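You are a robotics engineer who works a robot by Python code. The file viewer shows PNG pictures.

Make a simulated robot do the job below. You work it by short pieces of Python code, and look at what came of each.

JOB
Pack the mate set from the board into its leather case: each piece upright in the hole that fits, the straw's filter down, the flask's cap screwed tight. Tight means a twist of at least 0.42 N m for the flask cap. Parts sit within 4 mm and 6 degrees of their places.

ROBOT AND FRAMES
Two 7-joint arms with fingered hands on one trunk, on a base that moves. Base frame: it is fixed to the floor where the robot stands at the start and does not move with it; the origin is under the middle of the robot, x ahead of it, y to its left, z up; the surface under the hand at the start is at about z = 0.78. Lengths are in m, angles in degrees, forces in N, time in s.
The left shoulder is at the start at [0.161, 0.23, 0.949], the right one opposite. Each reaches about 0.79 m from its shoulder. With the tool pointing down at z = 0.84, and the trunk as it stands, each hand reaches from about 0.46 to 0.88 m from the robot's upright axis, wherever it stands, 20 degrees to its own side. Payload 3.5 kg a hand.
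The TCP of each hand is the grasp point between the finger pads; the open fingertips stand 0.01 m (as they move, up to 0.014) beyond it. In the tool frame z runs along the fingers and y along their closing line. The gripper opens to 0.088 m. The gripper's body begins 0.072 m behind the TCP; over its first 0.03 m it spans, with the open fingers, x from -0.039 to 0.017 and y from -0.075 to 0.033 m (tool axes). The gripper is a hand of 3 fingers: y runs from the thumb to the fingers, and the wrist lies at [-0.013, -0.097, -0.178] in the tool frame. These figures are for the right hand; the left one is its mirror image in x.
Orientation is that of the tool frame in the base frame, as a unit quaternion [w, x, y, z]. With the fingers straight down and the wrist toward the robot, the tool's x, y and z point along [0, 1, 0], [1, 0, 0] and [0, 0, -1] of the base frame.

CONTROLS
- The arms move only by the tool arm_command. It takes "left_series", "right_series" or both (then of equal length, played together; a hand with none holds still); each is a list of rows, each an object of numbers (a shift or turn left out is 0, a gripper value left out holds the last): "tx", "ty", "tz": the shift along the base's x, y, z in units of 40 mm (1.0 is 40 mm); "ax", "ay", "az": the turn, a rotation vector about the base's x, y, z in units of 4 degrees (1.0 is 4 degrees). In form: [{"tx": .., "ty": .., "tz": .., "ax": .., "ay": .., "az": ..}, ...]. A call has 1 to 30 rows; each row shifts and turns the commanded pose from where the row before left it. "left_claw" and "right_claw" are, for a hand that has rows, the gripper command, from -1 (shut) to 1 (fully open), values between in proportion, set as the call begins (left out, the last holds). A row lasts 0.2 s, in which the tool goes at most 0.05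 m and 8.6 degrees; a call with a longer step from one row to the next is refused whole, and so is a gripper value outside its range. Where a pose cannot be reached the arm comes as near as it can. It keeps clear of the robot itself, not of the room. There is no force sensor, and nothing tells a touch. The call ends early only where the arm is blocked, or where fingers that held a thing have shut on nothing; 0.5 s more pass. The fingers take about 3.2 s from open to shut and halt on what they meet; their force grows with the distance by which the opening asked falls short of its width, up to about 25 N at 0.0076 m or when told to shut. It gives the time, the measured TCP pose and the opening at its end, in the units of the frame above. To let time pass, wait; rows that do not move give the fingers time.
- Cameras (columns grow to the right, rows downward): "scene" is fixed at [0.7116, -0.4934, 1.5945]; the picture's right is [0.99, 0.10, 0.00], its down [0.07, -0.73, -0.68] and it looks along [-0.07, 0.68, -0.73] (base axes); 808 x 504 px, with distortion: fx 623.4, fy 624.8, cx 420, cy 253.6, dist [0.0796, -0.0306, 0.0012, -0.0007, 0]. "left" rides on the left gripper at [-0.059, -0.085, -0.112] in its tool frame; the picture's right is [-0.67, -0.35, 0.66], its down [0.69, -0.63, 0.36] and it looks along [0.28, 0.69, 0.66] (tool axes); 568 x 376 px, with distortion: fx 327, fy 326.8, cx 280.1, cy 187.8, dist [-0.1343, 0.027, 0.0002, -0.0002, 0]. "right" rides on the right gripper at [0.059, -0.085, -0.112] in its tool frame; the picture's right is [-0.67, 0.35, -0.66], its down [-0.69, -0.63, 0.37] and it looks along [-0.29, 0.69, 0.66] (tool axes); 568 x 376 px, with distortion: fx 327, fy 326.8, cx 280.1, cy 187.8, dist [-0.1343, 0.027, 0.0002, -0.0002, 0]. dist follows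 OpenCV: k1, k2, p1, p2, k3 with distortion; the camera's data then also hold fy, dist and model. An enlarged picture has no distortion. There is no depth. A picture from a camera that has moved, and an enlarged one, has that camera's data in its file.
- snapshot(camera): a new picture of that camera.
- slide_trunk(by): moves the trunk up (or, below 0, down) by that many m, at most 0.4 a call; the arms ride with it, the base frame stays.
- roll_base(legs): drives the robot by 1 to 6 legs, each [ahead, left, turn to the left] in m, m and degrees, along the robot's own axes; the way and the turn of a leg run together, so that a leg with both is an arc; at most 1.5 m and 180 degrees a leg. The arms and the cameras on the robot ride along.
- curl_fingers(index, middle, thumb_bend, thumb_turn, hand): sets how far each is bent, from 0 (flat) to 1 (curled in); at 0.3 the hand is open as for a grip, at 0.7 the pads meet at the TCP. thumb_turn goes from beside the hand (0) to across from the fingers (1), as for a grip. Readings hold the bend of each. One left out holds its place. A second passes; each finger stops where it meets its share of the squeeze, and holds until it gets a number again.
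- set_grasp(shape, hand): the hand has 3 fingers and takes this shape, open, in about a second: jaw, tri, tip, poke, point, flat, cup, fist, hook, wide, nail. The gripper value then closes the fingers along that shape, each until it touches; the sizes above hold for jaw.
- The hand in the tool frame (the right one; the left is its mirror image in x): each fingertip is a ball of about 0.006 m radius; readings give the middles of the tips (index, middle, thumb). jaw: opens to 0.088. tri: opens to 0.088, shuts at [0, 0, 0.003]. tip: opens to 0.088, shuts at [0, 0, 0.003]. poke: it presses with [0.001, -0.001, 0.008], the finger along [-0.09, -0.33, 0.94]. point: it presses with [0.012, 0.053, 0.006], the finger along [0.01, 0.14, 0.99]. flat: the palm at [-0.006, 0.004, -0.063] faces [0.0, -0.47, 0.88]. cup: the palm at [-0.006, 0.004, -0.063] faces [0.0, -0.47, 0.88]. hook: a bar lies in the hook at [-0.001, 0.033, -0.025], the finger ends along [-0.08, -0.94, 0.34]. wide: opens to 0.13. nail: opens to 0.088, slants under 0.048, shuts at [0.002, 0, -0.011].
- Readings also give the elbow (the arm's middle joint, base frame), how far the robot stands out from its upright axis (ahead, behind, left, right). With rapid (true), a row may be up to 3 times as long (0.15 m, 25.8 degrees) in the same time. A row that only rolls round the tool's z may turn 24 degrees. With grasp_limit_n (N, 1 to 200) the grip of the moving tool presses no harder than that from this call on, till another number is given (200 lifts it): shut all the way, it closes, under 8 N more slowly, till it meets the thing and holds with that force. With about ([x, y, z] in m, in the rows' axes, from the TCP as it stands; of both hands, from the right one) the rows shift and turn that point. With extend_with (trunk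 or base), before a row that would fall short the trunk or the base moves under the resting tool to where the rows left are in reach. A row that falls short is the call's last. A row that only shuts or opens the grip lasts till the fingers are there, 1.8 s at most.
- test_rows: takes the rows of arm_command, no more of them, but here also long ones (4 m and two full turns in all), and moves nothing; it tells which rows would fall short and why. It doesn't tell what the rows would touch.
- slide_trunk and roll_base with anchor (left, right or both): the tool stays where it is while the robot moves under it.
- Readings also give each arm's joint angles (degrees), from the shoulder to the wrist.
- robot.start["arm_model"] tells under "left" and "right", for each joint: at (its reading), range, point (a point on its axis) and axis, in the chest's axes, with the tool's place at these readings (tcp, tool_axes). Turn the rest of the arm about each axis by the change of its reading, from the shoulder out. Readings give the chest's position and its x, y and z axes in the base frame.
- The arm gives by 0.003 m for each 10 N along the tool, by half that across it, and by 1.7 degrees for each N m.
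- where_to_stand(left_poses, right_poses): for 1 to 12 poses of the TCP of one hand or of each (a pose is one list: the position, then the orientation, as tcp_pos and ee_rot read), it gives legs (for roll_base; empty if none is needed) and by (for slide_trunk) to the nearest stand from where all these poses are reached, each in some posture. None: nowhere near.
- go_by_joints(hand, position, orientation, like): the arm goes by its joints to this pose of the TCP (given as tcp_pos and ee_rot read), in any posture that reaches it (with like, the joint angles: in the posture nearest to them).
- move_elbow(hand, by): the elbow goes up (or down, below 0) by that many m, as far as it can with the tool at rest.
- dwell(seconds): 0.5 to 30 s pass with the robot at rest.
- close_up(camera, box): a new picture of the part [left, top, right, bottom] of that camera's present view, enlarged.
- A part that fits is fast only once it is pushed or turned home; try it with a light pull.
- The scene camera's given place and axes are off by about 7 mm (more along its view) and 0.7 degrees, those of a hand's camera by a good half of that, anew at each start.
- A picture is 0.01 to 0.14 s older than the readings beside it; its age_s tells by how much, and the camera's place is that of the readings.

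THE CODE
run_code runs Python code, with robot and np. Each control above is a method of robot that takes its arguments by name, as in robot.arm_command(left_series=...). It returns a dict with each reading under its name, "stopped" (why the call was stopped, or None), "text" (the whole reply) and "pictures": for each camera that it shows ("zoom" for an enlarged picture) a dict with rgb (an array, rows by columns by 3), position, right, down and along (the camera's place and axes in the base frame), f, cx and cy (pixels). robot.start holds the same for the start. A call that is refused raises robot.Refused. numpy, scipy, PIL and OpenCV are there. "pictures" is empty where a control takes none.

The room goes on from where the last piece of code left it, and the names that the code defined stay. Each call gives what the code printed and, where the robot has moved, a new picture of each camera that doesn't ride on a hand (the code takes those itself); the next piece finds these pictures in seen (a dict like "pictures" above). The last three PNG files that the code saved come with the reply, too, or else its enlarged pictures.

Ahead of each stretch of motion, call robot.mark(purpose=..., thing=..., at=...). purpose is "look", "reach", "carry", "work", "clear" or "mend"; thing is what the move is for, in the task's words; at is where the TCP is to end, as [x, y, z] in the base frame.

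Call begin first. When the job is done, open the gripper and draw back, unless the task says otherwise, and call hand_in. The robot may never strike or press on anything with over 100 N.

Request:
begin()

```text
The code runs in /workdir/runs/start0.
time: 0.0
left_tcp_pos: [0.4844, 0.3096, 1.1131]
left_ee_rot: [0.001, 0.706, 0.708, -0.001]
left_grip_width: 0.0875
left_shape: jaw
left_bend: [0.3, 0.3, 0.3, 0.97]
left_fingertips: [[-0.0053, 0.0498, 0.0021], [0.0095, 0.0501, 0.0025], [0.0004, -0.0499, 0.0018]]
left_joint angles: [138.0, 92.6, -50.0, 100.8, 157.1, -146.0, 101.2]
left_elbow: [0.2773, 0.4783, 1.079]
right_tcp_pos: [0.4428, -0.1122, 1.1031]
right_ee_rot: [0.0, 0.708, 0.706, 0.0]
right_grip_width: 0.0876
right_shape: jaw
right_bend: [0.3, 0.3, 0.3, 0.97]
right_fingertips: [[0.0057, 0.0487, 0.002], [-0.009, 0.0496, 0.003], [0.0, -0.0502, 0.001]]
right_joint angles: [162.8, 70.2, -73.3, 108.2, -120.0, 131.3, -152.7]
right_elbow: [0.3092, -0.3852, 1.163]
trunk travel left (down, up): [-0.044, 0.41]
robot x, y, heading: [0.0002, 0.001, -0.3]
stands out: [0.548, 0.247, 0.549, 0.449]
chest position: [0.1033, 0.0015, 0.9401]
chest axes: [[0.903, -0.0003, -0.4297], [0.0, 1.0, -0.0006], [0.4297, 0.0006, 0.903]]
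at 0 s; pictures: scene
```

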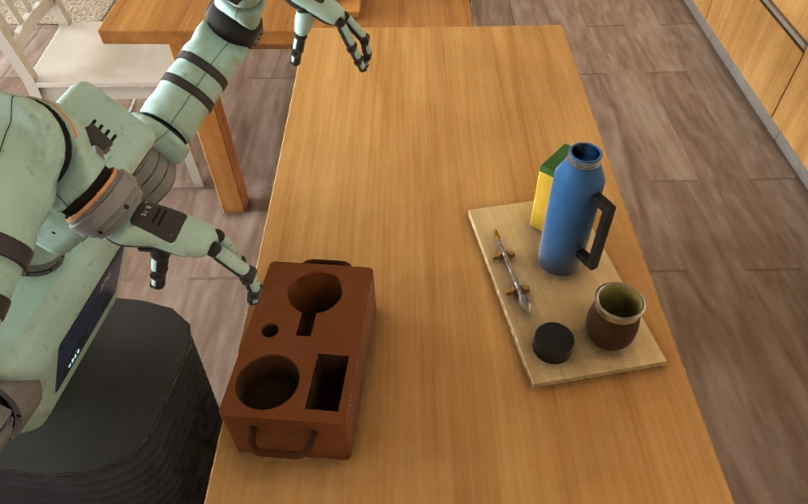

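```python
from PIL import Image
import json
print(robot.start.keys())
print(robot.start['arm_model'])
p=robot.start['pictures']['scene']; print({k:v for k,v in p.items() if k!='rgb'})
def save(p,name): Image.fromarray(np.array(p['rgb']).astype('uint8')).save(name)
z1=robot.close_up(camera='scene',box=[195,245,415,470])['pictures']['zoom']; save(z1,'z1.png')
z2=robot.close_up(camera='scene',box=[455,130,685,400])['pictures']['zoom']; save(z2,'z2.png')
print({k:v for k,v in z1.items() if k!='rgb'}, z1['rgb'].shape)
```

```text
dict_keys(['stopped', 'text', 'time', 'left_tcp_pos', 'left_ee_rot', 'left_grip_width', 'left_shape', 'left_bend', 'left_fingertips', 'left_joint angles', 'left_elbow', 'right_tcp_pos', 'right_ee_rot', 'right_grip_width', 'right_shape', 'right_bend', 'right_fingertips', 'right_joint angles', 'right_elbow', 'trunk travel left (down, up)', 'robot x, y, heading', 'stands out', 'chest position', 'chest axes', 'pictures', 'arm_model'])
{'left': {'at': [137.97, 92.65, -50.02, 100.76, 157.13, -146.04, 101.19], 'range': [[-66.0, 170.0], [-23.0, 147.0], [-147.0, 147.0], [2.0, 144.0], [-164.0, 164.0], [-164.0, 164.0], [-172.0, 172.0]], 'point': [[0.0353, 0.1724, -0.0001], [0.0485, 0.2295, 0.0332], [0.0634, 0.3081, 0.0752], [0.0988, 0.4777, 0.1987], [0.1021, 0.4423, 0.2879], [0.099, 0.3202, 0.4391], [0.1479, 0.3202, 0.4138]], 'axis': [[0.0016, -0.9552, -0.2961], [-0.7457, -0.1984, 0.636], [-0.1657, -0.8694, -0.4655], [0.9861, -0.1387, -0.0918], [0.0159, 0.6282, -0.7779], [-0.8345, 0.1672, -0.525], [-0.8884, -0.0006, 0.4591]], 'slides': [False, False, False, False, False, False, False], 'tcp': [0.2634, 0.3076, 0.3208], 'tool_axes': [[-0.0009, 1.0, -0.0003], [0.9013, 0.0009, 0.4332], [0.4332, 0.0001, -0.9013]]}, 'right': {'at': [162.78, 70.19, -73.26, 108.18, -119.96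, 131.29, -152.7], 'range': [[-66.0, 170.0], [-23.0, 147.0], [-147.0, 147.0], [2.0, 144.0], [-164.0, 164.0], [-164.0, 164.0], [-172.0, 172.0]], 'point': [[0.0354, -0.1736, -0.0003], [0.0411, -0.2295, 0.0369], [0.0569, -0.2831, 0.1079], [0.0922, -0.3854, 0.2911], [0.0871, -0.3088, 0.3486], [0.0669, -0.1267, 0.4135], [0.1158, -0.1266, 0.3882]], 'axis': [[-0.0011, -0.9555, 0.295], [0.9565, -0.0871, -0.2784], [0.1747, -0.5935, 0.7856], [-0.9833, -0.1471, 0.1075], [-0.1036, 0.937, 0.3337], [0.261, 0.7701, -0.5821], [0.888, 0.0009, -0.4598]], 'slides': [False, False, False, False, False, False, False], 'tcp': [0.2312, -0.1138, 0.2951], 'tool_axes': [[-0.0007, 1.0, 0.0006], [0.9016, 0.0004, 0.4325], [0.4325, 0.0009, -0.9016]]}}
{'position': array([ 0.7116, -0.4934,  1.5945]), 'right': array([0.995 , 0.1002, 0.    ]), 'down': array([ 0.0736, -0.7305, -0.6789]), 'along': array([-0.068 ,  0.6755, -0.7342]), 'f': 623.4, 'cx': 420.0, 'cy': 253.6, 'fy': 624.8, 'dist': array([ 0.0796, -0.0306,  0.0012, -0.0007,  0.    ]), 'model': 'radial', 'age_s': 0.071}
{'position': array([ 0.7116, -0.4934,  1.5945]), 'right': array([0.995 , 0.1002, 0.    ]), 'down': array([ 0.0736, -0.7305, -0.6789]), 'along': array([-0.068 ,  0.6755, -0.7342]), 'f': 1420.4, 'cx': 663.1, 'cy': 19.5, 'age_s': 0.071} (507, 808, 3)
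at 0 s; pictures: z1.png, z2.png
```

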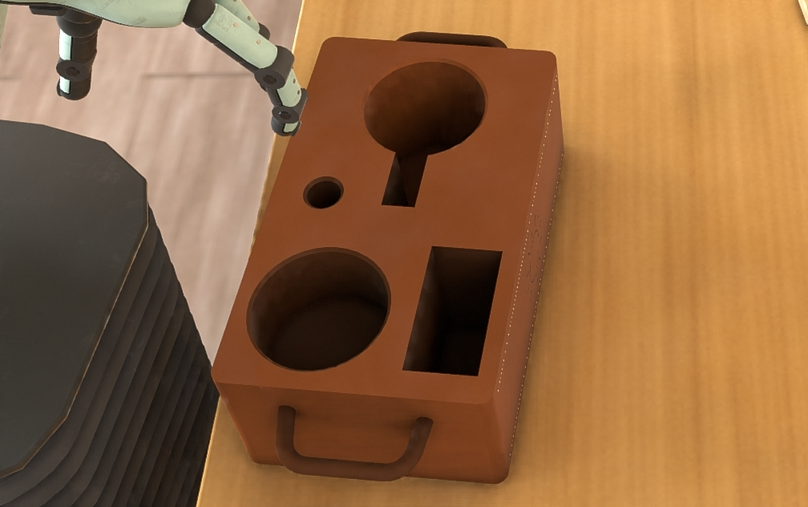

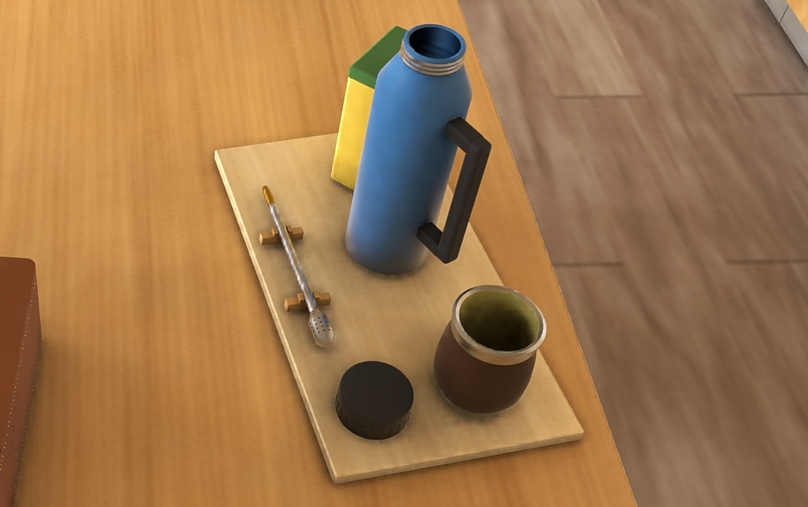

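```python
S0=robot.snapshot(camera='scene')['pictures']['scene']
L0=robot.snapshot(camera='left')['pictures']['left']; save(L0,'l.png')
R0=robot.snapshot(camera='right')['pictures']['right']; save(R0,'r.png')
for p in (L0,R0): print({k:v for k,v in p.items() if k!='rgb'})
```

```text
{'position': array([0.4   , 0.2515, 1.2254]), 'right': array([-0.3481, -0.6708, -0.6549]), 'down': array([-0.63  ,  0.6847, -0.3665]), 'along': array([ 0.6942,  0.285 , -0.6609]), 'f': 327.0, 'cx': 280.1, 'cy': 187.8, 'fy': 326.8, 'dist': array([-0.1343,  0.027 ,  0.0002, -0.0002,  0.    ]), 'model': 'radial', 'age_s': 0.016}
{'position': array([ 0.3571, -0.0547,  1.2173]), 'right': array([ 0.3504, -0.6702,  0.6544]), 'down': array([-0.6301, -0.6855, -0.3647]), 'along': array([ 0.693 , -0.2845, -0.6624]), 'f': 327.0, 'cx': 280.1, 'cy': 187.8, 'fy': 326.8, 'dist': array([-0.1343,  0.027 ,  0.0002, -0.0002,  0.    ]), 'model': 'radial', 'age_s': 0.023}
at 0 s; pictures: l.png, r.png
```

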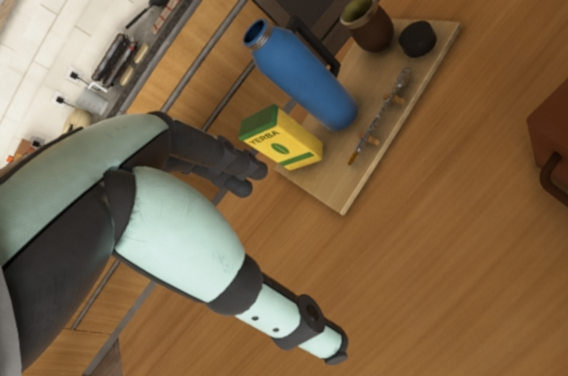

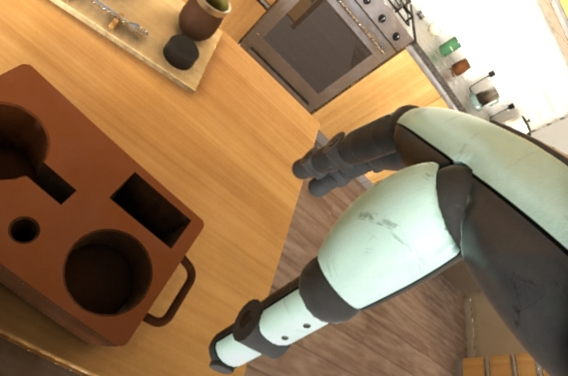

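```python
import cv2
from scipy.spatial.transform import Rotation as Rot
from scipy.optimize import least_squares
np.set_printoptions(precision=4,suppress=True)
def ray(p,u,v):
    fy=p.get('fy',p['f'])
    if p.get('dist') is not None:
        K=np.array([[p['f'],0,p['cx']],[0,fy,p['cy']],[0,0,1.]])
        x,y=cv2.undistortPoints(np.array([[[u,v]]],float),K,np.array(p['dist']))[0,0]
    else: x,y=(u-p['cx'])/p['f'],(v-p['cy'])/fy
    d=np.array(p['right'])*x+np.array(p['down'])*y+np.array(p['along'])
    return np.array(p['position']),d/np.linalg.norm(d)
def proj(p,X):
    X=np.atleast_2d(X)-np.array(p['position'])
    c=np.stack([X@np.array(p['right']),X@np.array(p['down']),X@np.array(p['along'])],1)
    fy=p.get('fy',p['f'])
    K=np.array([[p['f'],0,p['cx']],[0,fy,p['cy']],[0,0,1.]])
    d=np.array(p['dist']) if p.get('dist') is not None else np.zeros(5)
    return cv2.projectPoints(c,np.zeros(3),np.zeros(3),K,d)[0][:,0]
def onz(p,u,v,z):
    o,d=ray(p,u,v); return o+d*(z-o[2])/d[2]
def tri(*obs):
    A=np.zeros((3,3));b=np.zeros(3);rs=[]
    for p,u,v in obs:
        o,d=ray(p,u,v);M=np.eye(3)-np.outer(d,d);A+=M;b+=M@o;rs.append((o,M))
    X=np.linalg.solve(A,b)
    return X,[round(float(np.linalg.norm(M@(X-o))),4) for o,M in rs]
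def zoom(cam,box,name):
    z=robot.close_up(camera=cam,box=box)['pictures']['zoom']; save(z,name); return z
zr1=zoom('right',[0,50,230,360],'a.png')
zr2=zoom('right',[30,0,250,110],'b.png')
zl1=zoom('left',[225,0,475,220],'c.png')
print(zr1['rgb'].shape,zr2['rgb'].shape,zl1['rgb'].shape)
```

```text
(377, 568, 3) (377, 568, 3) (377, 568, 3)
at 0 s; pictures: a.png, b.png, c.png
```

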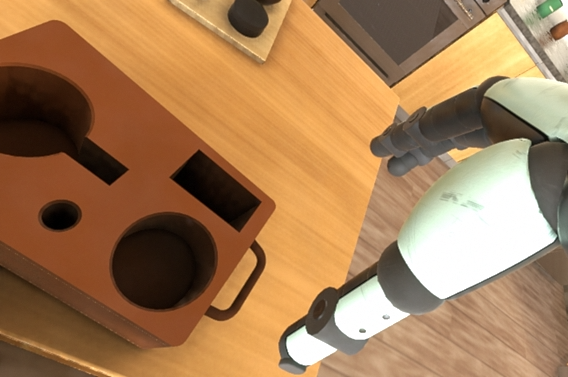

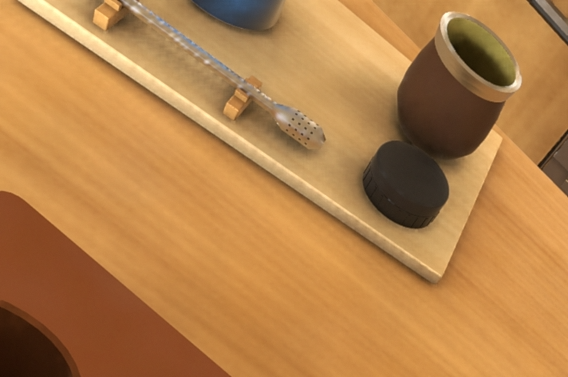

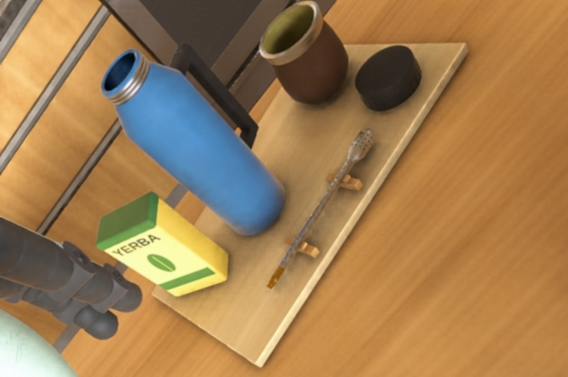

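```python
print('board near corner', tri((z2,336,477),(zr2,438,277),(zl1,466,44)))
print('board far-left corner', tri((z2,215,151),(zl1,260,364)))
print('board near right', tri((z2,583,431),(zr2,502,136)))
print('rect hole', tri((z1,432,247),(zr1,171,178)), tri((z1,502,252),(zr1,199,149)),tri((z1,478,376),(zr1,261,201)),tri((z1,403,370),(zr1,239,232)))
print('slot',tri((z1,382,205),(zr1,110,185)),tri((z1,414,207),(zr1,129,169)))
print('straw hole',tri((z1,323.5,192.5),(zr1,60,215)))
print('flask top',tri((z2,434,42),(zl1,121,73)))
print('gourd top',tri((z2,499,320),(zr2,481,52),(zl1,289,29)))
print('cap top',tri((z2,376,389),(zr2,411,174),(zl1,385,72)))
print('straw tip',tri((z2,266,187),(zl1,270,287)))
print('straw filter end',tri((z2,326,347),(zr2,324,144),(zl1,367,130)))
zs_case1=zoom('scene',[250,255,380,340],'a.png')
zs_case2=zoom('scene',[220,335,370,430],'b.png')
zs_case3=zoom('scene',[215,380,365,470],'c.png')
```

```text
board near corner (array([0.8252, 0.0042, 0.7892]), [0.0028, 0.0043, 0.0037])
board far-left corner (array([0.7142, 0.3666, 0.7851]), [0.0032, 0.0032])
board near right (array([1.029 , 0.0714, 0.7869]), [0.0021, 0.0021])
rect hole (array([ 0.5227, -0.0339,  0.8734]), [0.0046, 0.0046]) (array([ 0.5659, -0.032 ,  0.8731]), [0.0034, 0.0034]) (array([ 0.5668, -0.1167,  0.8764]), [0.0042, 0.0042]) (array([ 0.5235, -0.1178,  0.8764]), [0.0052, 0.0052])
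slot (array([ 0.4844, -0.004 ,  0.8694]), [0.0045, 0.0045]) (array([ 0.505 , -0.0037,  0.8702]), [0.0041, 0.0041])
straw hole (array([0.4444, 0.0024, 0.8676]), [0.0053, 0.0053])
flask top (array([0.8774, 0.2523, 1.0265]), [0.0, 0.0])
gourd top (array([0.9405, 0.1004, 0.883 ]), [0.0026, 0.0055, 0.0039])
cap top (array([0.8543, 0.0712, 0.8169]), [0.0033, 0.0044, 0.0042])
straw tip (array([0.7652, 0.3036, 0.8032]), [0.0023, 0.0023])
straw filter end (array([0.8199, 0.1228, 0.8044]), [0.0024, 0.0046, 0.0038])
at 0 s; pictures: a.png, b.png, c.png
```

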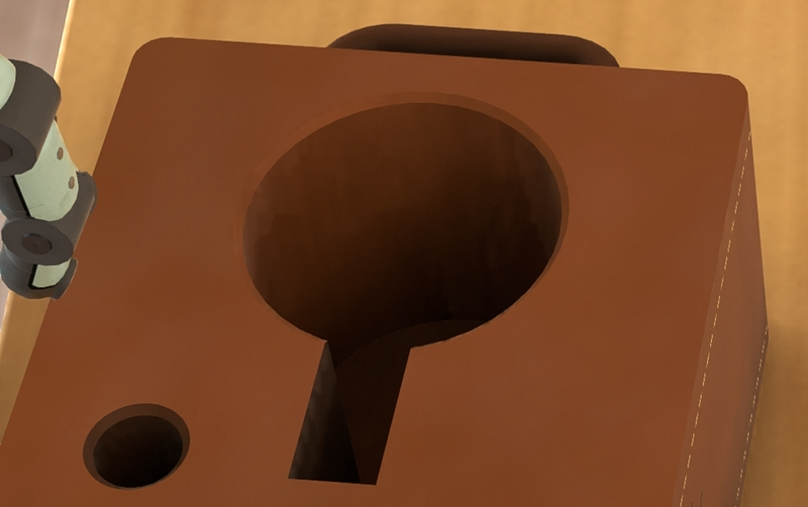

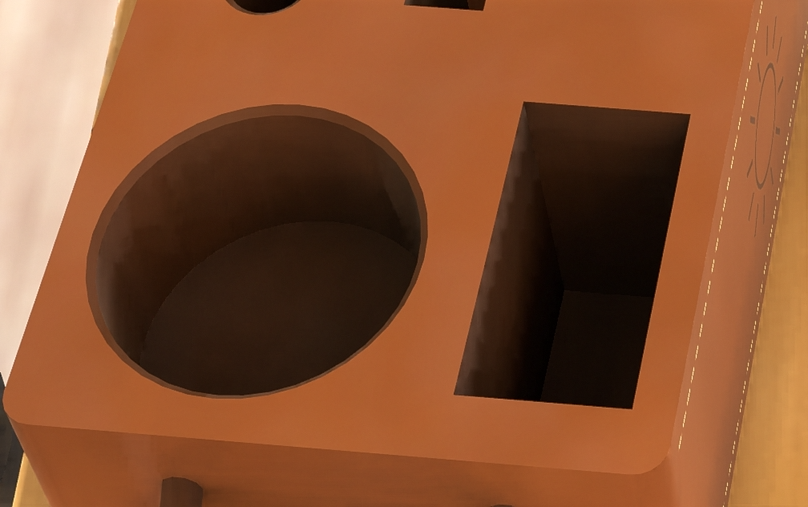

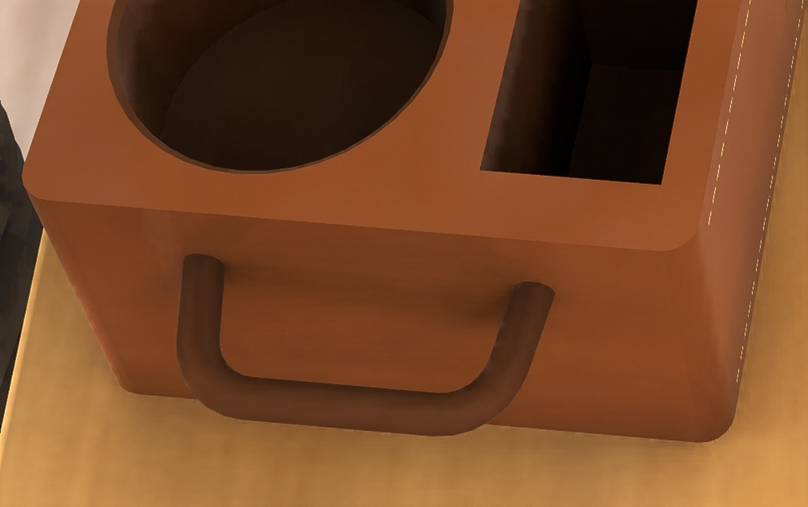

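```python
zs_b1=zoom('scene',[510,135,645,225],'a.png')
zs_b2=zoom('scene',[465,195,625,290],'b.png')
zs_b3=zoom('scene',[495,275,675,392],'c.png')
```

```text
at 0 s; pictures: a.png, b.png, c.png
```

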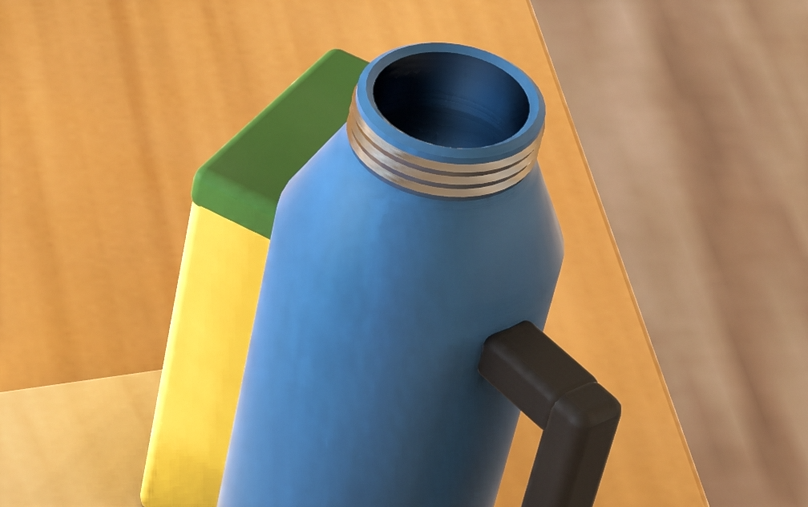

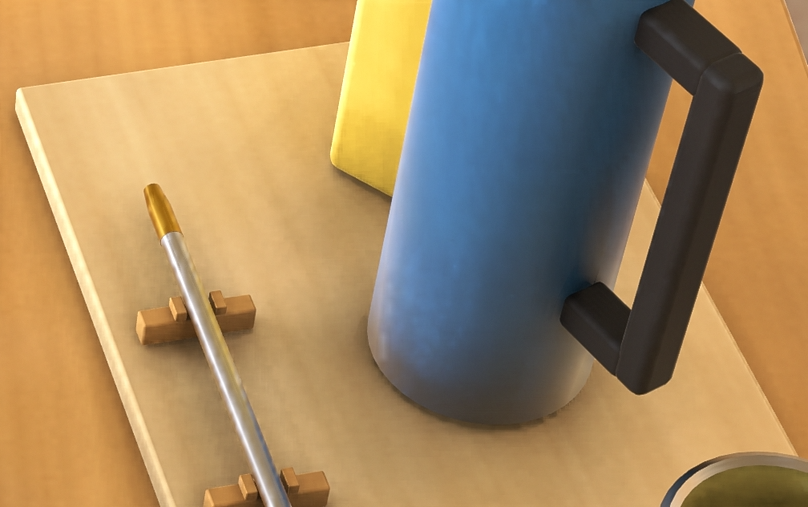

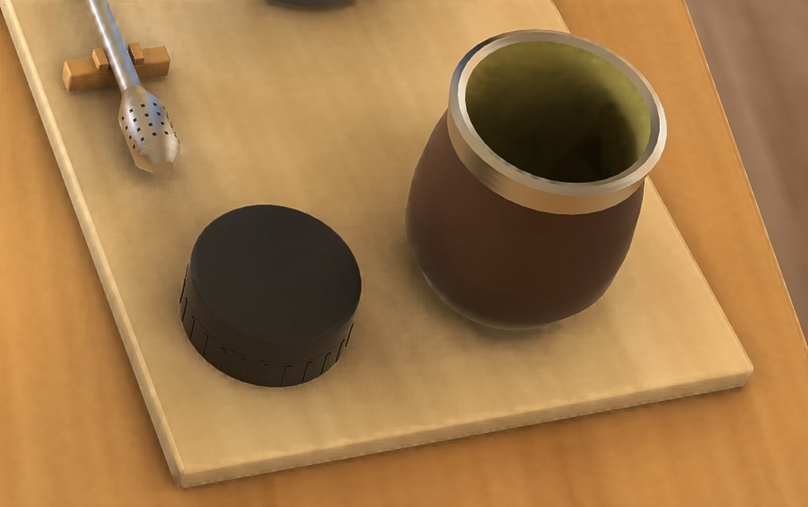

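```python
zl_a=zoom('left',[230,95,350,180],'a.png')
zl_b=zoom('left',[230,10,380,135],'b.png')
zl_c=zoom('left',[330,0,470,90],'c.png')
```

```text
at 0 s; pictures: a.png, b.png, c.png
```

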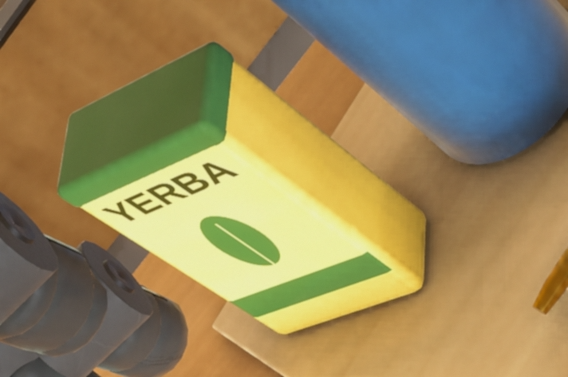

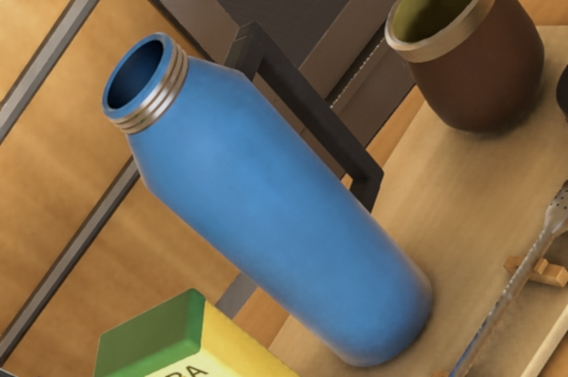

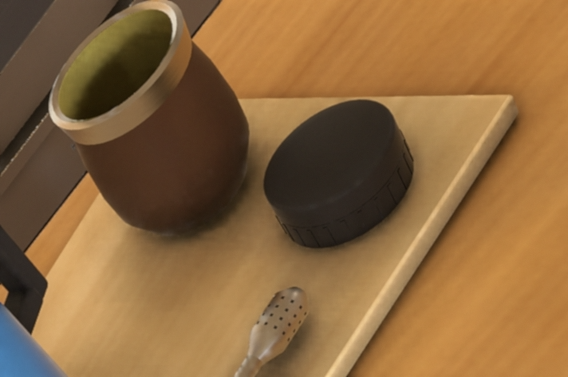

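```python
zr_a=zoom('right',[0,90,130,210],'a.png')
zr_b=zoom('right',[55,165,215,270],'b.png')
zr_c=zoom('right',[0,205,170,325],'c.png')
```

```text
at 0 s; pictures: a.png, b.png, c.png
```

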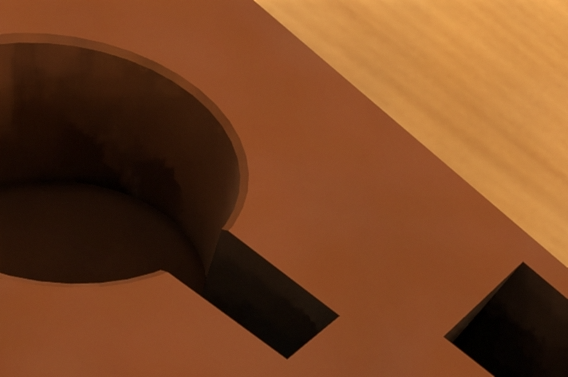

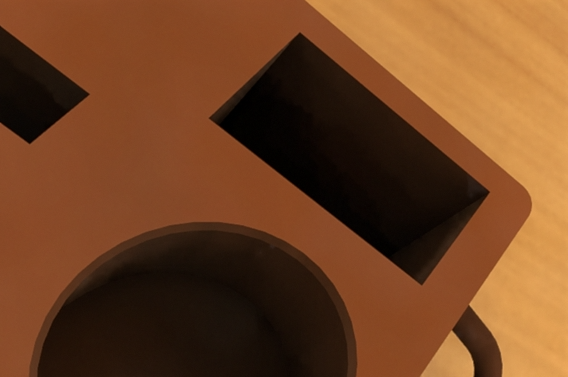

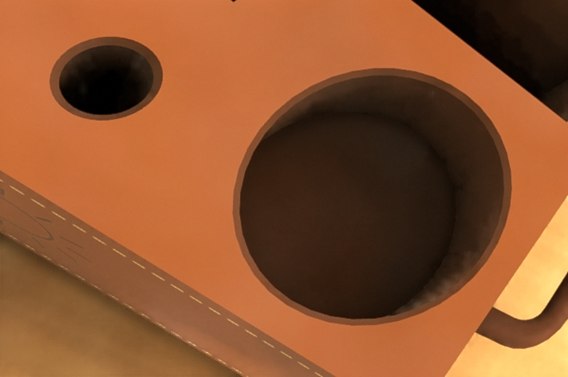

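```python
zs_fr=zoom('scene',[140,225,275,315],'a.png')
zs_fl=zoom('scene',[270,0,400,85],'b.png')
zr_f=zoom('right',[190,130,420,376],'c.png')
st=robot.start
def RM(q): return Rot.from_quat([q[1],q[2],q[3],q[0]]).as_matrix()
def QT(R):
    q=Rot.from_matrix(R).as_quat(); return [float(q[3]),float(q[0]),float(q[1]),float(q[2])]
def tips(st,h): return np.array(st[h+'_tcp_pos'])+np.array(st[h+'_fingertips'])@RM(st[h+'_ee_rot']).T
def draw(p,pts,name,r=0.006,lines=None):
    im=np.array(p['rgb']).astype('uint8').copy()
    for X in pts:
        u=proj(p,X)[0]; d=(np.array(X)-p['position'])@p['along']
        cv2.circle(im,(int(round(u[0]*16)),int(round(u[1]*16))),int(max(1,r*p['f']/d)*16),(255,0,0),1,cv2.LINE_AA,4)
    for L in (lines or []):
        u=proj(p,np.array(L)); cv2.polylines(im,[np.round(u*16).astype(np.int32)],False,(0,255,255),1,cv2.LINE_AA,4)
    Image.fromarray(im).save(name)
draw(zs_fr,tips(st,'right'),'a.png');draw(zs_fl,tips(st,'left'),'b.png');draw(zr_f,tips(st,'right'),'c.png')
print(proj(zs_fr,tips(st,'right')),proj(zs_fl,tips(st,'left')),proj(zr_f,tips(st,'right')))
```

```text
[[596.663  361.9082]
 [578.5109 429.3523]
 [ 54.482  339.1197]] [[511.0982 400.751 ]
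 [522.7983 370.0438]
 [108.7524 365.8379]] [[259.2067  68.5407]
 [282.229   93.4697]
 [146.0896 321.9004]]
at 0 s; pictures: a.png, b.png, c.png
```

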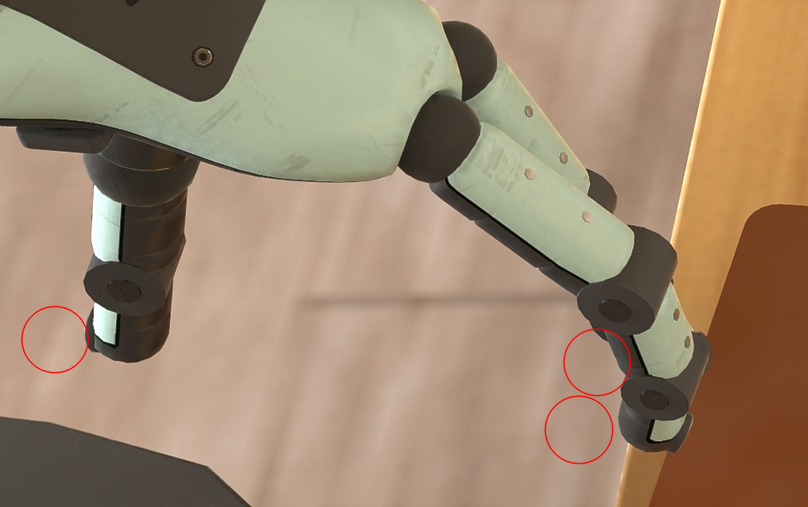

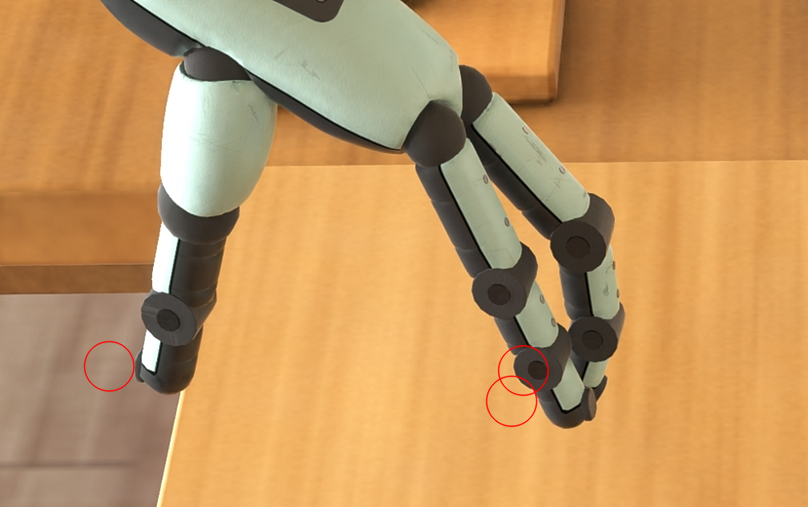

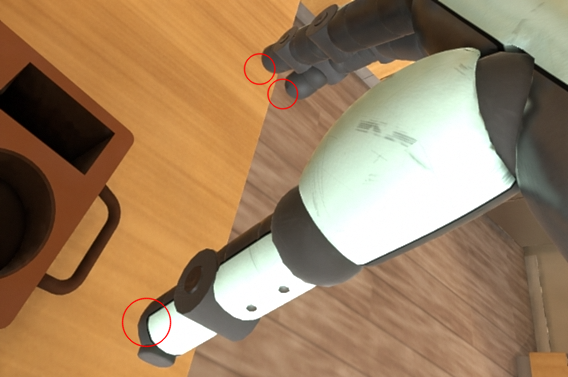

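```python
zr_f1=zoom('right',[280,140,375,203],'a.png')
zr_f2=zoom('right',[190,313,285,376],'b.png')
zl_f1=zoom('left',[195,140,290,203],'a.png')
zl_f2=zoom('left',[275,310,370,373],'b.png')
draw(zr_f1,tips(st,'right'),'1.png');draw(zr_f2,tips(st,'right'),'2.png');draw(zl_f1,tips(st,'left'),'3.png');draw(zl_f2,tips(st,'left'),'4.png')
ims=[np.array(Image.open(f'{i}.png')) for i in (1,2,3,4)]
import os
for i in (1,2,3,4): os.remove(f'{i}.png')
for n in 'ab': os.remove(n+'.png')
Image.fromarray(np.vstack([np.hstack(ims[:2]),np.hstack(ims[2:])])).save('m.png')
for z,h in ((zr_f1,'right'),(zr_f2,'right'),(zl_f1,'left'),(zl_f2,'left')): print(proj(z,tips(st,h)))
```

```text
[[  61.78    215.7995]
 [ 156.1134  317.9461]
 [-401.7159 1253.938 ]]
[[ 576.4864 -736.4836]
 [ 660.9455 -645.0293]
 [ 161.5071  192.9874]]
[[ 431.9514  218.9125]
 [ 334.2473  324.339 ]
 [ 901.1654 1285.3683]]
[[ -22.1884 -718.6511]
 [-109.6449 -624.2822]
 [ 397.8125  235.9503]]
at 0 s; pictures: m.png
```

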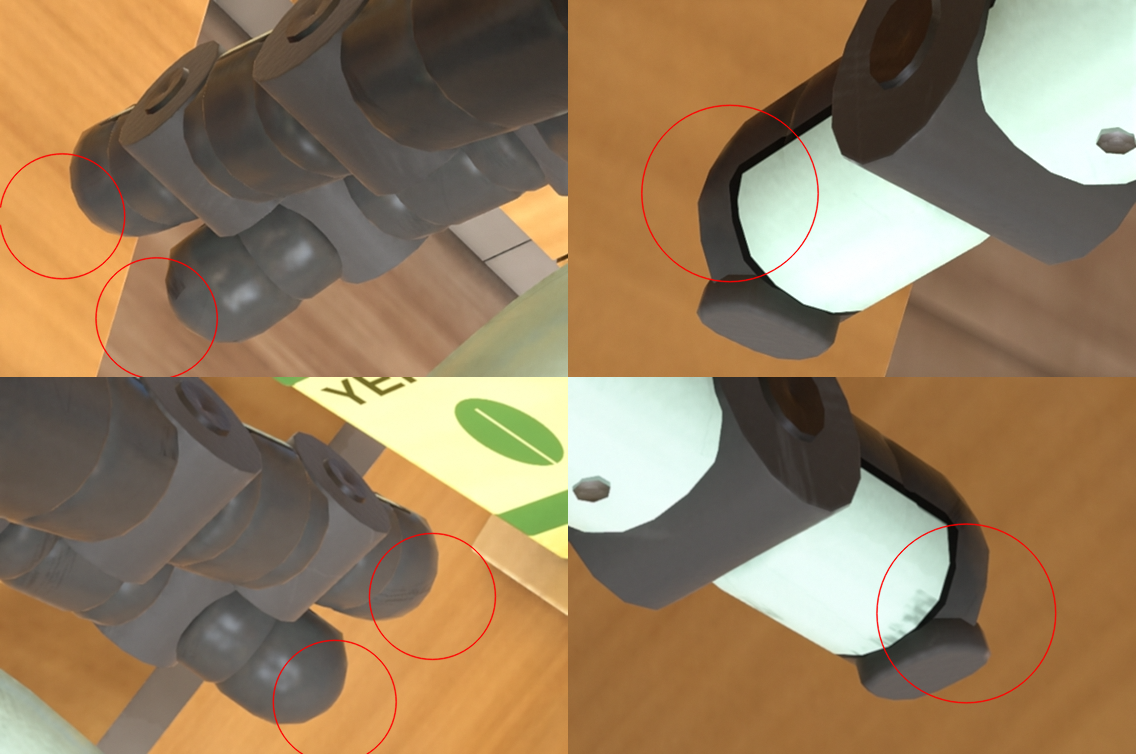

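```python
os.remove('m.png')
zl_d=zoom('left',[315,125,440,220],'a.png')
zl_e=zoom('left',[335,60,450,170],'b.png')
zl_g=zoom('left',[450,70,568,210],'c.png')
```

```text
at 0 s; pictures: a.png, b.png, c.png
```

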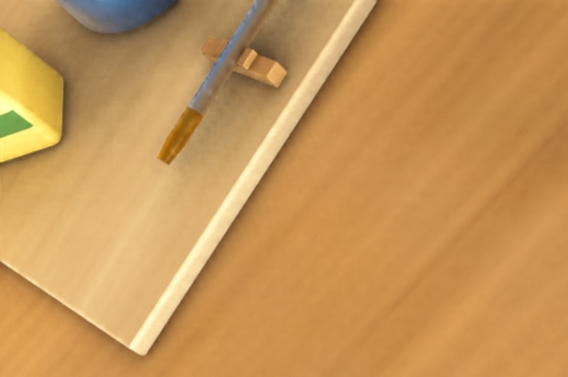

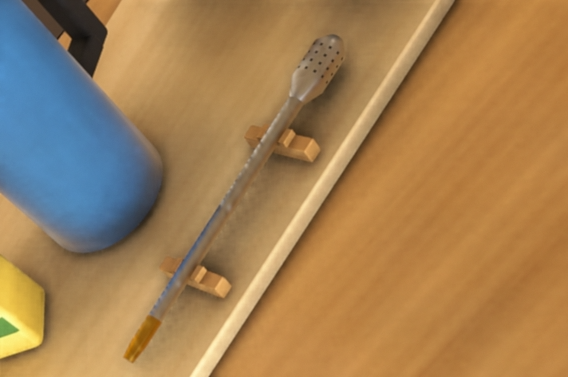

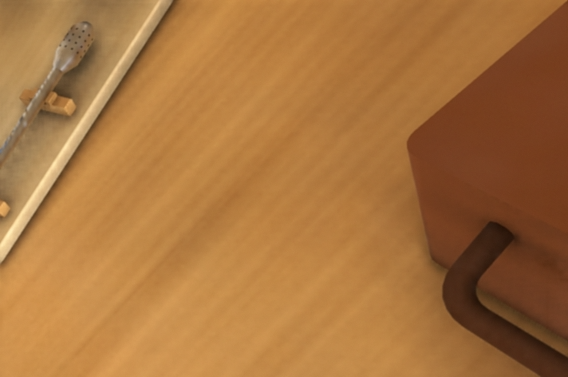

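```python
zr_d=zoom('right',[55,0,160,70],'a.png')
zr_e=zoom('right',[135,0,270,100],'b.png')
zr_g=zoom('right',[0,50,100,120],'c.png')
```

```text
at 0 s; pictures: a.png, b.png, c.png
```

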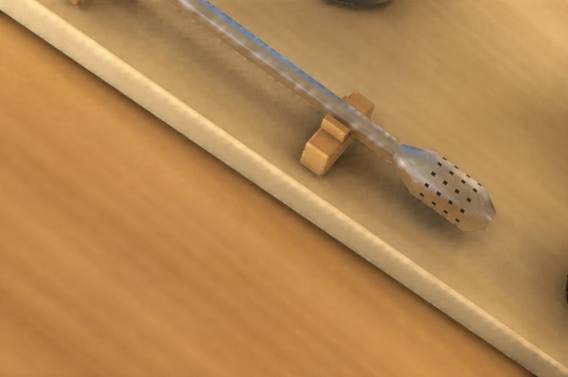

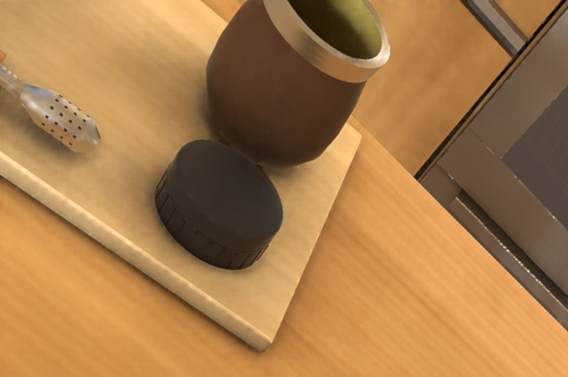

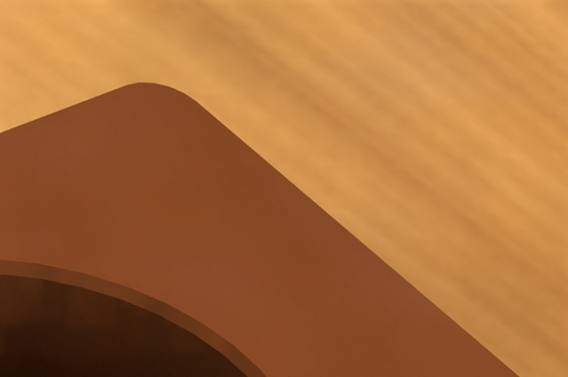

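```python
def corr(p,c):
    q=dict(p); A=np.stack([p['right'],p['down'],p['along']],1)
    U,_,Vt=np.linalg.svd(A); A=U@Vt
    q['position']=np.array(p['position'])+A@c[:3]
    B=A@Rot.from_rotvec(c[3:]).as_matrix()
    q['right'],q['down'],q['along']=B[:,0],B[:,1],B[:,2]
    return q
OBS={
'A':[('s',zs_case2,524,101.5),('r',zr_b,209,118),('r',zr_a,444,336.5)],
'B':[('s',zs_case2,690,114.5),('r',zr_b,300,33),('r',zr_a,523,262)],
'C':[('s',zs_case2,632,409),('r',zr_b,489.5,192)],
'D':[('s',zs_case2,454,394.5),('r',zr_b,422,285)],
'E':[('s',zs_case1,288.5,478),('r',zr_a,287.5,359),('r',zr_b,30,144)],
'F':[('s',zs_case1,377,485),('r',zr_a,339.5,316),('r',zr_b,89.5,94)],
'bNL':[('s',zs_b3,181,474),('l',zl_c,511,96),('r',zr_e,269,341)],
'bNR':[('s',zs_b3,752,370),('r',zr_e,362,135)],
'bFL':[('s',zs_b2,20,89),('l',zl_d,133,350)],
'ftop':[('s',zs_b1,451,98),('l',zl_b,135,76)],
'gtop':[('s',zs_b3,558,108),('l',zl_c,114,64),('r',zr2,481,52)],
'gold':[('s',zs_b2,172,238),('l',zl_d,195,111),('l',zl_e,154,318)],
'stip':[('s',zs_b2,151,186),('l',zl_d,163,161),('l',zl_e,129,360)],
'sneck':[('s',zs_b3,133,92),('l',zl_e,296,101),('r',zr_d,398,153)],
'send':[('s',zs_b3,163,170),('l',zl_e,333,36),('r',zr_d,490,220)],
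'K':[('s',zs_case1,743,80),('r',zr_g,151,83),('l',zl_g,407,145)],
}
SIG={'send':0.002,'K':0.0015,'gtop':0.001,'bNL':0.001,'bNR':0.001,'bFL':0.001}
tr,tl=tips(st,'right'),tips(st,'left')
FIX=[('s',zs_fr,131,326,tr[2]),('s',zs_fr,653,418,tr[1]),('s',zs_fl,168,366,tl[2]),('s',zs_fl,567,402,tl[0]),
('r',zr_f1,131,176,tr[0]),('r',zr_f1,228,281,tr[1]),('r',zr_f2,232,210,tr[2]),
('l',zl_f1,377,181,tl[0]),('l',zl_f1,286,285,tl[1]),('l',zl_f2,319,180,tl[2])]
FIX=[f+(np.array([0,0,-1.]),) for f in FIX]
LEVEL=[list('ABCDEFK'),['bNL','bNR','bFL']]
def perp(p,u,v,X):
    o,d=ray(p,u,v); w=X-o; e=w-(w@d)*d; return e
def BA(usefix=True,tipoff=True,verbose=True):
    names=list(OBS)
    X0=[tri(*[(p,u,v) for c,p,u,v in OBS[n]])[0] for n in names]
    x0=np.concatenate([np.zeros(19),np.ravel(X0)])
    ps={'s':np.array([.005,.005,.008]+[np.radians(.5)]*3),'l':np.array([.003,.003,.004]+[np.radians(.3)]*3)};ps['r']=ps['l']
    def f(x):
        C={'s':x[0:6],'l':x[6:12],'r':x[12:18]};P=dict(zip(names,x[19:].reshape(-1,3)))
        r=[C[k]/ps[k] for k in 'slr']+[[x[18]/(0.005 if tipoff else 1e-5)]]
        for n in names:
            for c,p,u,v in OBS[n]: r.append(perp(corr(p,C[c]),u,v,P[n])/SIG.get(n,0.0005))
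        if usefix:
            for c,p,u,v,X,zd in FIX: r.append(perp(corr(p,C[c]),u,v,X+x[18]*zd)/0.001)
        for g in LEVEL:
            z=np.array([P[n][2] for n in g]); r.append((z-z.mean())/0.0003)
        return np.concatenate(r)
    s=least_squares(f,x0,x_scale=0.001)
    x=s.x;C={'s':x[0:6],'l':x[6:12],'r':x[12:18]};P=dict(zip(names,x[19:].reshape(-1,3)))
    sd=np.sqrt(np.diag(np.linalg.inv(s.jac.T@s.jac)))
    if verbose:
        print('cost',s.cost,len(s.fun),'tipoff',x[18])
        for k in 'slr': print(k,C[k][:3],np.degrees(C[k][3:]))
        for i,n in enumerate(names): print(n,P[n],sd[19+3*i:22+3*i],[round(1000*np.linalg.norm(perp(corr(p,C[c]),u,v,P[n])),1) for c,p,u,v in OBS[n]])
        print([round(1000*np.linalg.norm(perp(corr(p,C[c]),u,v,X+x[18]*zd)),1) for c,p,u,v,X,zd in FIX])
    return C,P
C,P=BA(False);C,P=BA(True,False);C,P=BA(True,True)
```

```text
cost 6.752681747094567 158 tipoff -3.329265285404523e-23
s [-0.0035 -0.0008 -0.0048] [ 0.1835 -0.5842 -0.3078]
l [ 0.0005  0.0011 -0.0026] [-0.0712  0.1295  0.041 ]
r [ 0.0002 -0.0019  0.0047] [-0.1104 -0.0329  0.1757]
A [ 0.5155 -0.0364  0.8867] [0.0028 0.0024 0.0042] [np.float64(0.1), np.float64(0.1), np.float64(0.1)]
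B [ 0.558  -0.0357  0.8867] [0.0029 0.0024 0.0042] [np.float64(0.1), np.float64(0.1), np.float64(0.0)]
C [ 0.5598 -0.1183  0.8867] [0.0029 0.0027 0.0042] [np.float64(0.1), np.float64(0.1)]
D [ 0.5172 -0.1192  0.8867] [0.0028 0.0027 0.0042] [np.float64(0.1), np.float64(0.1)]
E [ 0.4779 -0.0103  0.8866] [0.0027 0.0024 0.0042] [np.float64(0.1), np.float64(0.0), np.float64(0.0)]
F [ 0.4987 -0.0099  0.8866] [0.0027 0.0024 0.0042] [np.float64(0.2), np.float64(0.2), np.float64(0.2)]
bNL [0.8154 0.0036 0.7973] [0.0049 0.0029 0.0055] [np.float64(0.6), np.float64(0.2), np.float64(0.4)]
bNR [1.0132 0.0663 0.7974] [0.0067 0.0034 0.0055] [np.float64(0.4), np.float64(0.6)]
bFL [0.7013 0.3642 0.7973] [0.0044 0.0045 0.0055] [np.float64(0.3), np.float64(0.3)]
ftop [0.8642 0.2523 1.0319] [0.0051 0.0033 0.0035] [np.float64(0.1), np.float64(0.1)]
gtop [0.9289 0.0996 0.8891] [0.0057 0.0031 0.0047] [np.float64(0.7), np.float64(0.7), np.float64(0.8)]
gold [0.7582 0.2777 0.814 ] [0.0046 0.0037 0.0053] [np.float64(0.3), np.float64(0.1), np.float64(0.3)]
stip [0.7499 0.3013 0.8145] [0.0046 0.0038 0.0054] [np.float64(0.2), np.float64(0.2), np.float64(0.4)]
sneck [0.7974 0.1549 0.8128] [0.0047 0.0031 0.0052] [np.float64(0.1), np.float64(0.2), np.float64(0.3)]
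send [0.8087 0.1205 0.8131] [0.0051 0.0032 0.0056] [np.float64(1.1), np.float64(1.5), np.float64(0.8)]
K [0.5626 0.1239 0.8866] [0.0031 0.0028 0.0042] [np.float64(0.6), np.float64(0.9), np.float64(0.4)]
[np.float64(3.5), np.float64(3.8), np.float64(5.0), np.float64(4.8), np.float64(8.2), np.float64(8.3), np.float64(5.9), np.float64(5.1), np.float64(4.8), np.float64(4.2)]
cost 13.984224302604291 188 tipoff -1.2256500148778167e-07
s [-0.0059  0.0015 -0.0053] [-0.0155 -0.4521 -0.037 ]
l [ 0.0045  0.0029 -0.0004] [-0.2805  0.1478  0.2003]
r [-0.0058  0.0021  0.0075] [-0.2974  0.0423  0.3484]
A [ 0.5133 -0.0365  0.8782] [0.0009 0.0008 0.0013] [np.float64(0.1), np.float64(0.1), np.float64(0.1)]
B [ 0.556  -0.036   0.8782] [0.0009 0.0008 0.0013] [np.float64(0.1), np.float64(0.0), np.float64(0.0)]
C [ 0.5574 -0.119   0.8782] [0.001  0.0009 0.0013] [np.float64(0.1), np.float64(0.1)]
D [ 0.5146 -0.1197  0.8783] [0.001  0.0009 0.0013] [np.float64(0.1), np.float64(0.1)]
E [ 0.4757 -0.0102  0.8782] [0.0009 0.0009 0.0013] [np.float64(0.0), np.float64(0.0), np.float64(0.0)]
F [ 0.4966 -0.0098  0.8782] [0.0009 0.0009 0.0013] [np.float64(0.2), np.float64(0.2), np.float64(0.1)]
bNL [0.8161 0.0025 0.7869] [0.002  0.0014 0.0023] [np.float64(0.6), np.float64(0.4), np.float64(0.4)]
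bNR [1.0157 0.0646 0.7869] [0.0028 0.0018 0.0023] [np.float64(0.4), np.float64(0.6)]
bFL [0.7025 0.366  0.7869] [0.0016 0.0021 0.0023] [np.float64(0.3), np.float64(0.4)]
ftop [0.8662 0.2523 1.0239] [0.0015 0.0015 0.0015] [np.float64(0.1), np.float64(0.1)]
gtop [0.9309 0.0987 0.8794] [0.0022 0.0016 0.0021] [np.float64(0.7), np.float64(0.7), np.float64(0.7)]
gold [0.7594 0.2785 0.8037] [0.0016 0.0016 0.0021] [np.float64(0.3), np.float64(0.1), np.float64(0.3)]
stip [0.7512 0.3024 0.8041] [0.0016 0.0016 0.0021] [np.float64(0.2), np.float64(0.2), np.float64(0.4)]
sneck [0.7984 0.1547 0.8028] [0.0016 0.0014 0.002 ] [np.float64(0.1), np.float64(0.2), np.float64(0.2)]
send [0.8097 0.1201 0.8031] [0.0024 0.0019 0.0029] [np.float64(1.2), np.float64(1.5), np.float64(0.8)]
K [0.5615 0.1238 0.8782] [0.0013 0.0014 0.0013] [np.float64(0.7), np.float64(1.2), np.float64(0.9)]
[np.float64(0.3), np.float64(0.6), np.float64(0.3), np.float64(0.5), np.float64(0.6), np.float64(0.7), np.float64(0.0), np.float64(0.2), np.float64(0.3), np.float64(0.6)]
cost 10.635823046870911 188 tipoff -0.005463767229497939
s [-0.0065 -0.0015 -0.0086] [ 0.0428 -0.4183 -0.0452]
l [ 0.0012  0.0013 -0.0035] [-0.1852  0.1201  0.2087]
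r [-0.0024  0.0003  0.0043] [-0.2474  0.0536  0.3852]
A [ 0.5134 -0.0364  0.884 ] [0.0009 0.0008 0.0026] [np.float64(0.1), np.float64(0.0), np.float64(0.1)]
B [ 0.5561 -0.0359  0.8839] [0.0009 0.0008 0.0026] [np.float64(0.1), np.float64(0.0), np.float64(0.0)]
C [ 0.5574 -0.1188  0.8839] [0.001  0.0009 0.0026] [np.float64(0.1), np.float64(0.1)]
D [ 0.5147 -0.1195  0.884 ] [0.001  0.0009 0.0026] [np.float64(0.1), np.float64(0.1)]
E [ 0.4758 -0.0102  0.884 ] [0.0009 0.0009 0.0026] [np.float64(0.1), np.float64(0.1), np.float64(0.0)]
F [ 0.4967 -0.0098  0.8839] [0.0009 0.0009 0.0026] [np.float64(0.2), np.float64(0.2), np.float64(0.1)]
bNL [0.8158 0.0025 0.793 ] [0.002  0.0014 0.0033] [np.float64(0.7), np.float64(0.4), np.float64(0.5)]
bNR [1.0153 0.0645 0.793 ] [0.0028 0.0018 0.0033] [np.float64(0.5), np.float64(0.7)]
bFL [0.7025 0.3657 0.793 ] [0.0016 0.0021 0.0033] [np.float64(0.3), np.float64(0.4)]
ftop [0.866  0.2521 1.0297] [0.0015 0.0015 0.0027] [np.float64(0.2), np.float64(0.2)]
gtop [0.9305 0.0986 0.8854] [0.0022 0.0016 0.0032] [np.float64(0.6), np.float64(0.7), np.float64(0.8)]
gold [0.7594 0.2783 0.8099] [0.0016 0.0016 0.0032] [np.float64(0.3), np.float64(0.1), np.float64(0.3)]
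stip [0.7512 0.3021 0.8103] [0.0016 0.0016 0.0032] [np.float64(0.2), np.float64(0.2), np.float64(0.4)]
sneck [0.7982 0.1546 0.8088] [0.0016 0.0014 0.0031] [np.float64(0.1), np.float64(0.2), np.float64(0.3)]
send [0.8095 0.12   0.8092] [0.0024 0.0019 0.0037] [np.float64(1.2), np.float64(1.5), np.float64(0.8)]
K [0.5616 0.1239 0.8839] [0.0013 0.0014 0.0026] [np.float64(0.6), np.float64(1.1), np.float64(0.8)]
[np.float64(0.1), np.float64(0.7), np.float64(0.3), np.float64(0.5), np.float64(0.4), np.float64(0.6), np.float64(0.2), np.float64(0.2), np.float64(0.5), np.float64(0.5)]
at 0 s; pictures: none, as the robot has not moved
```

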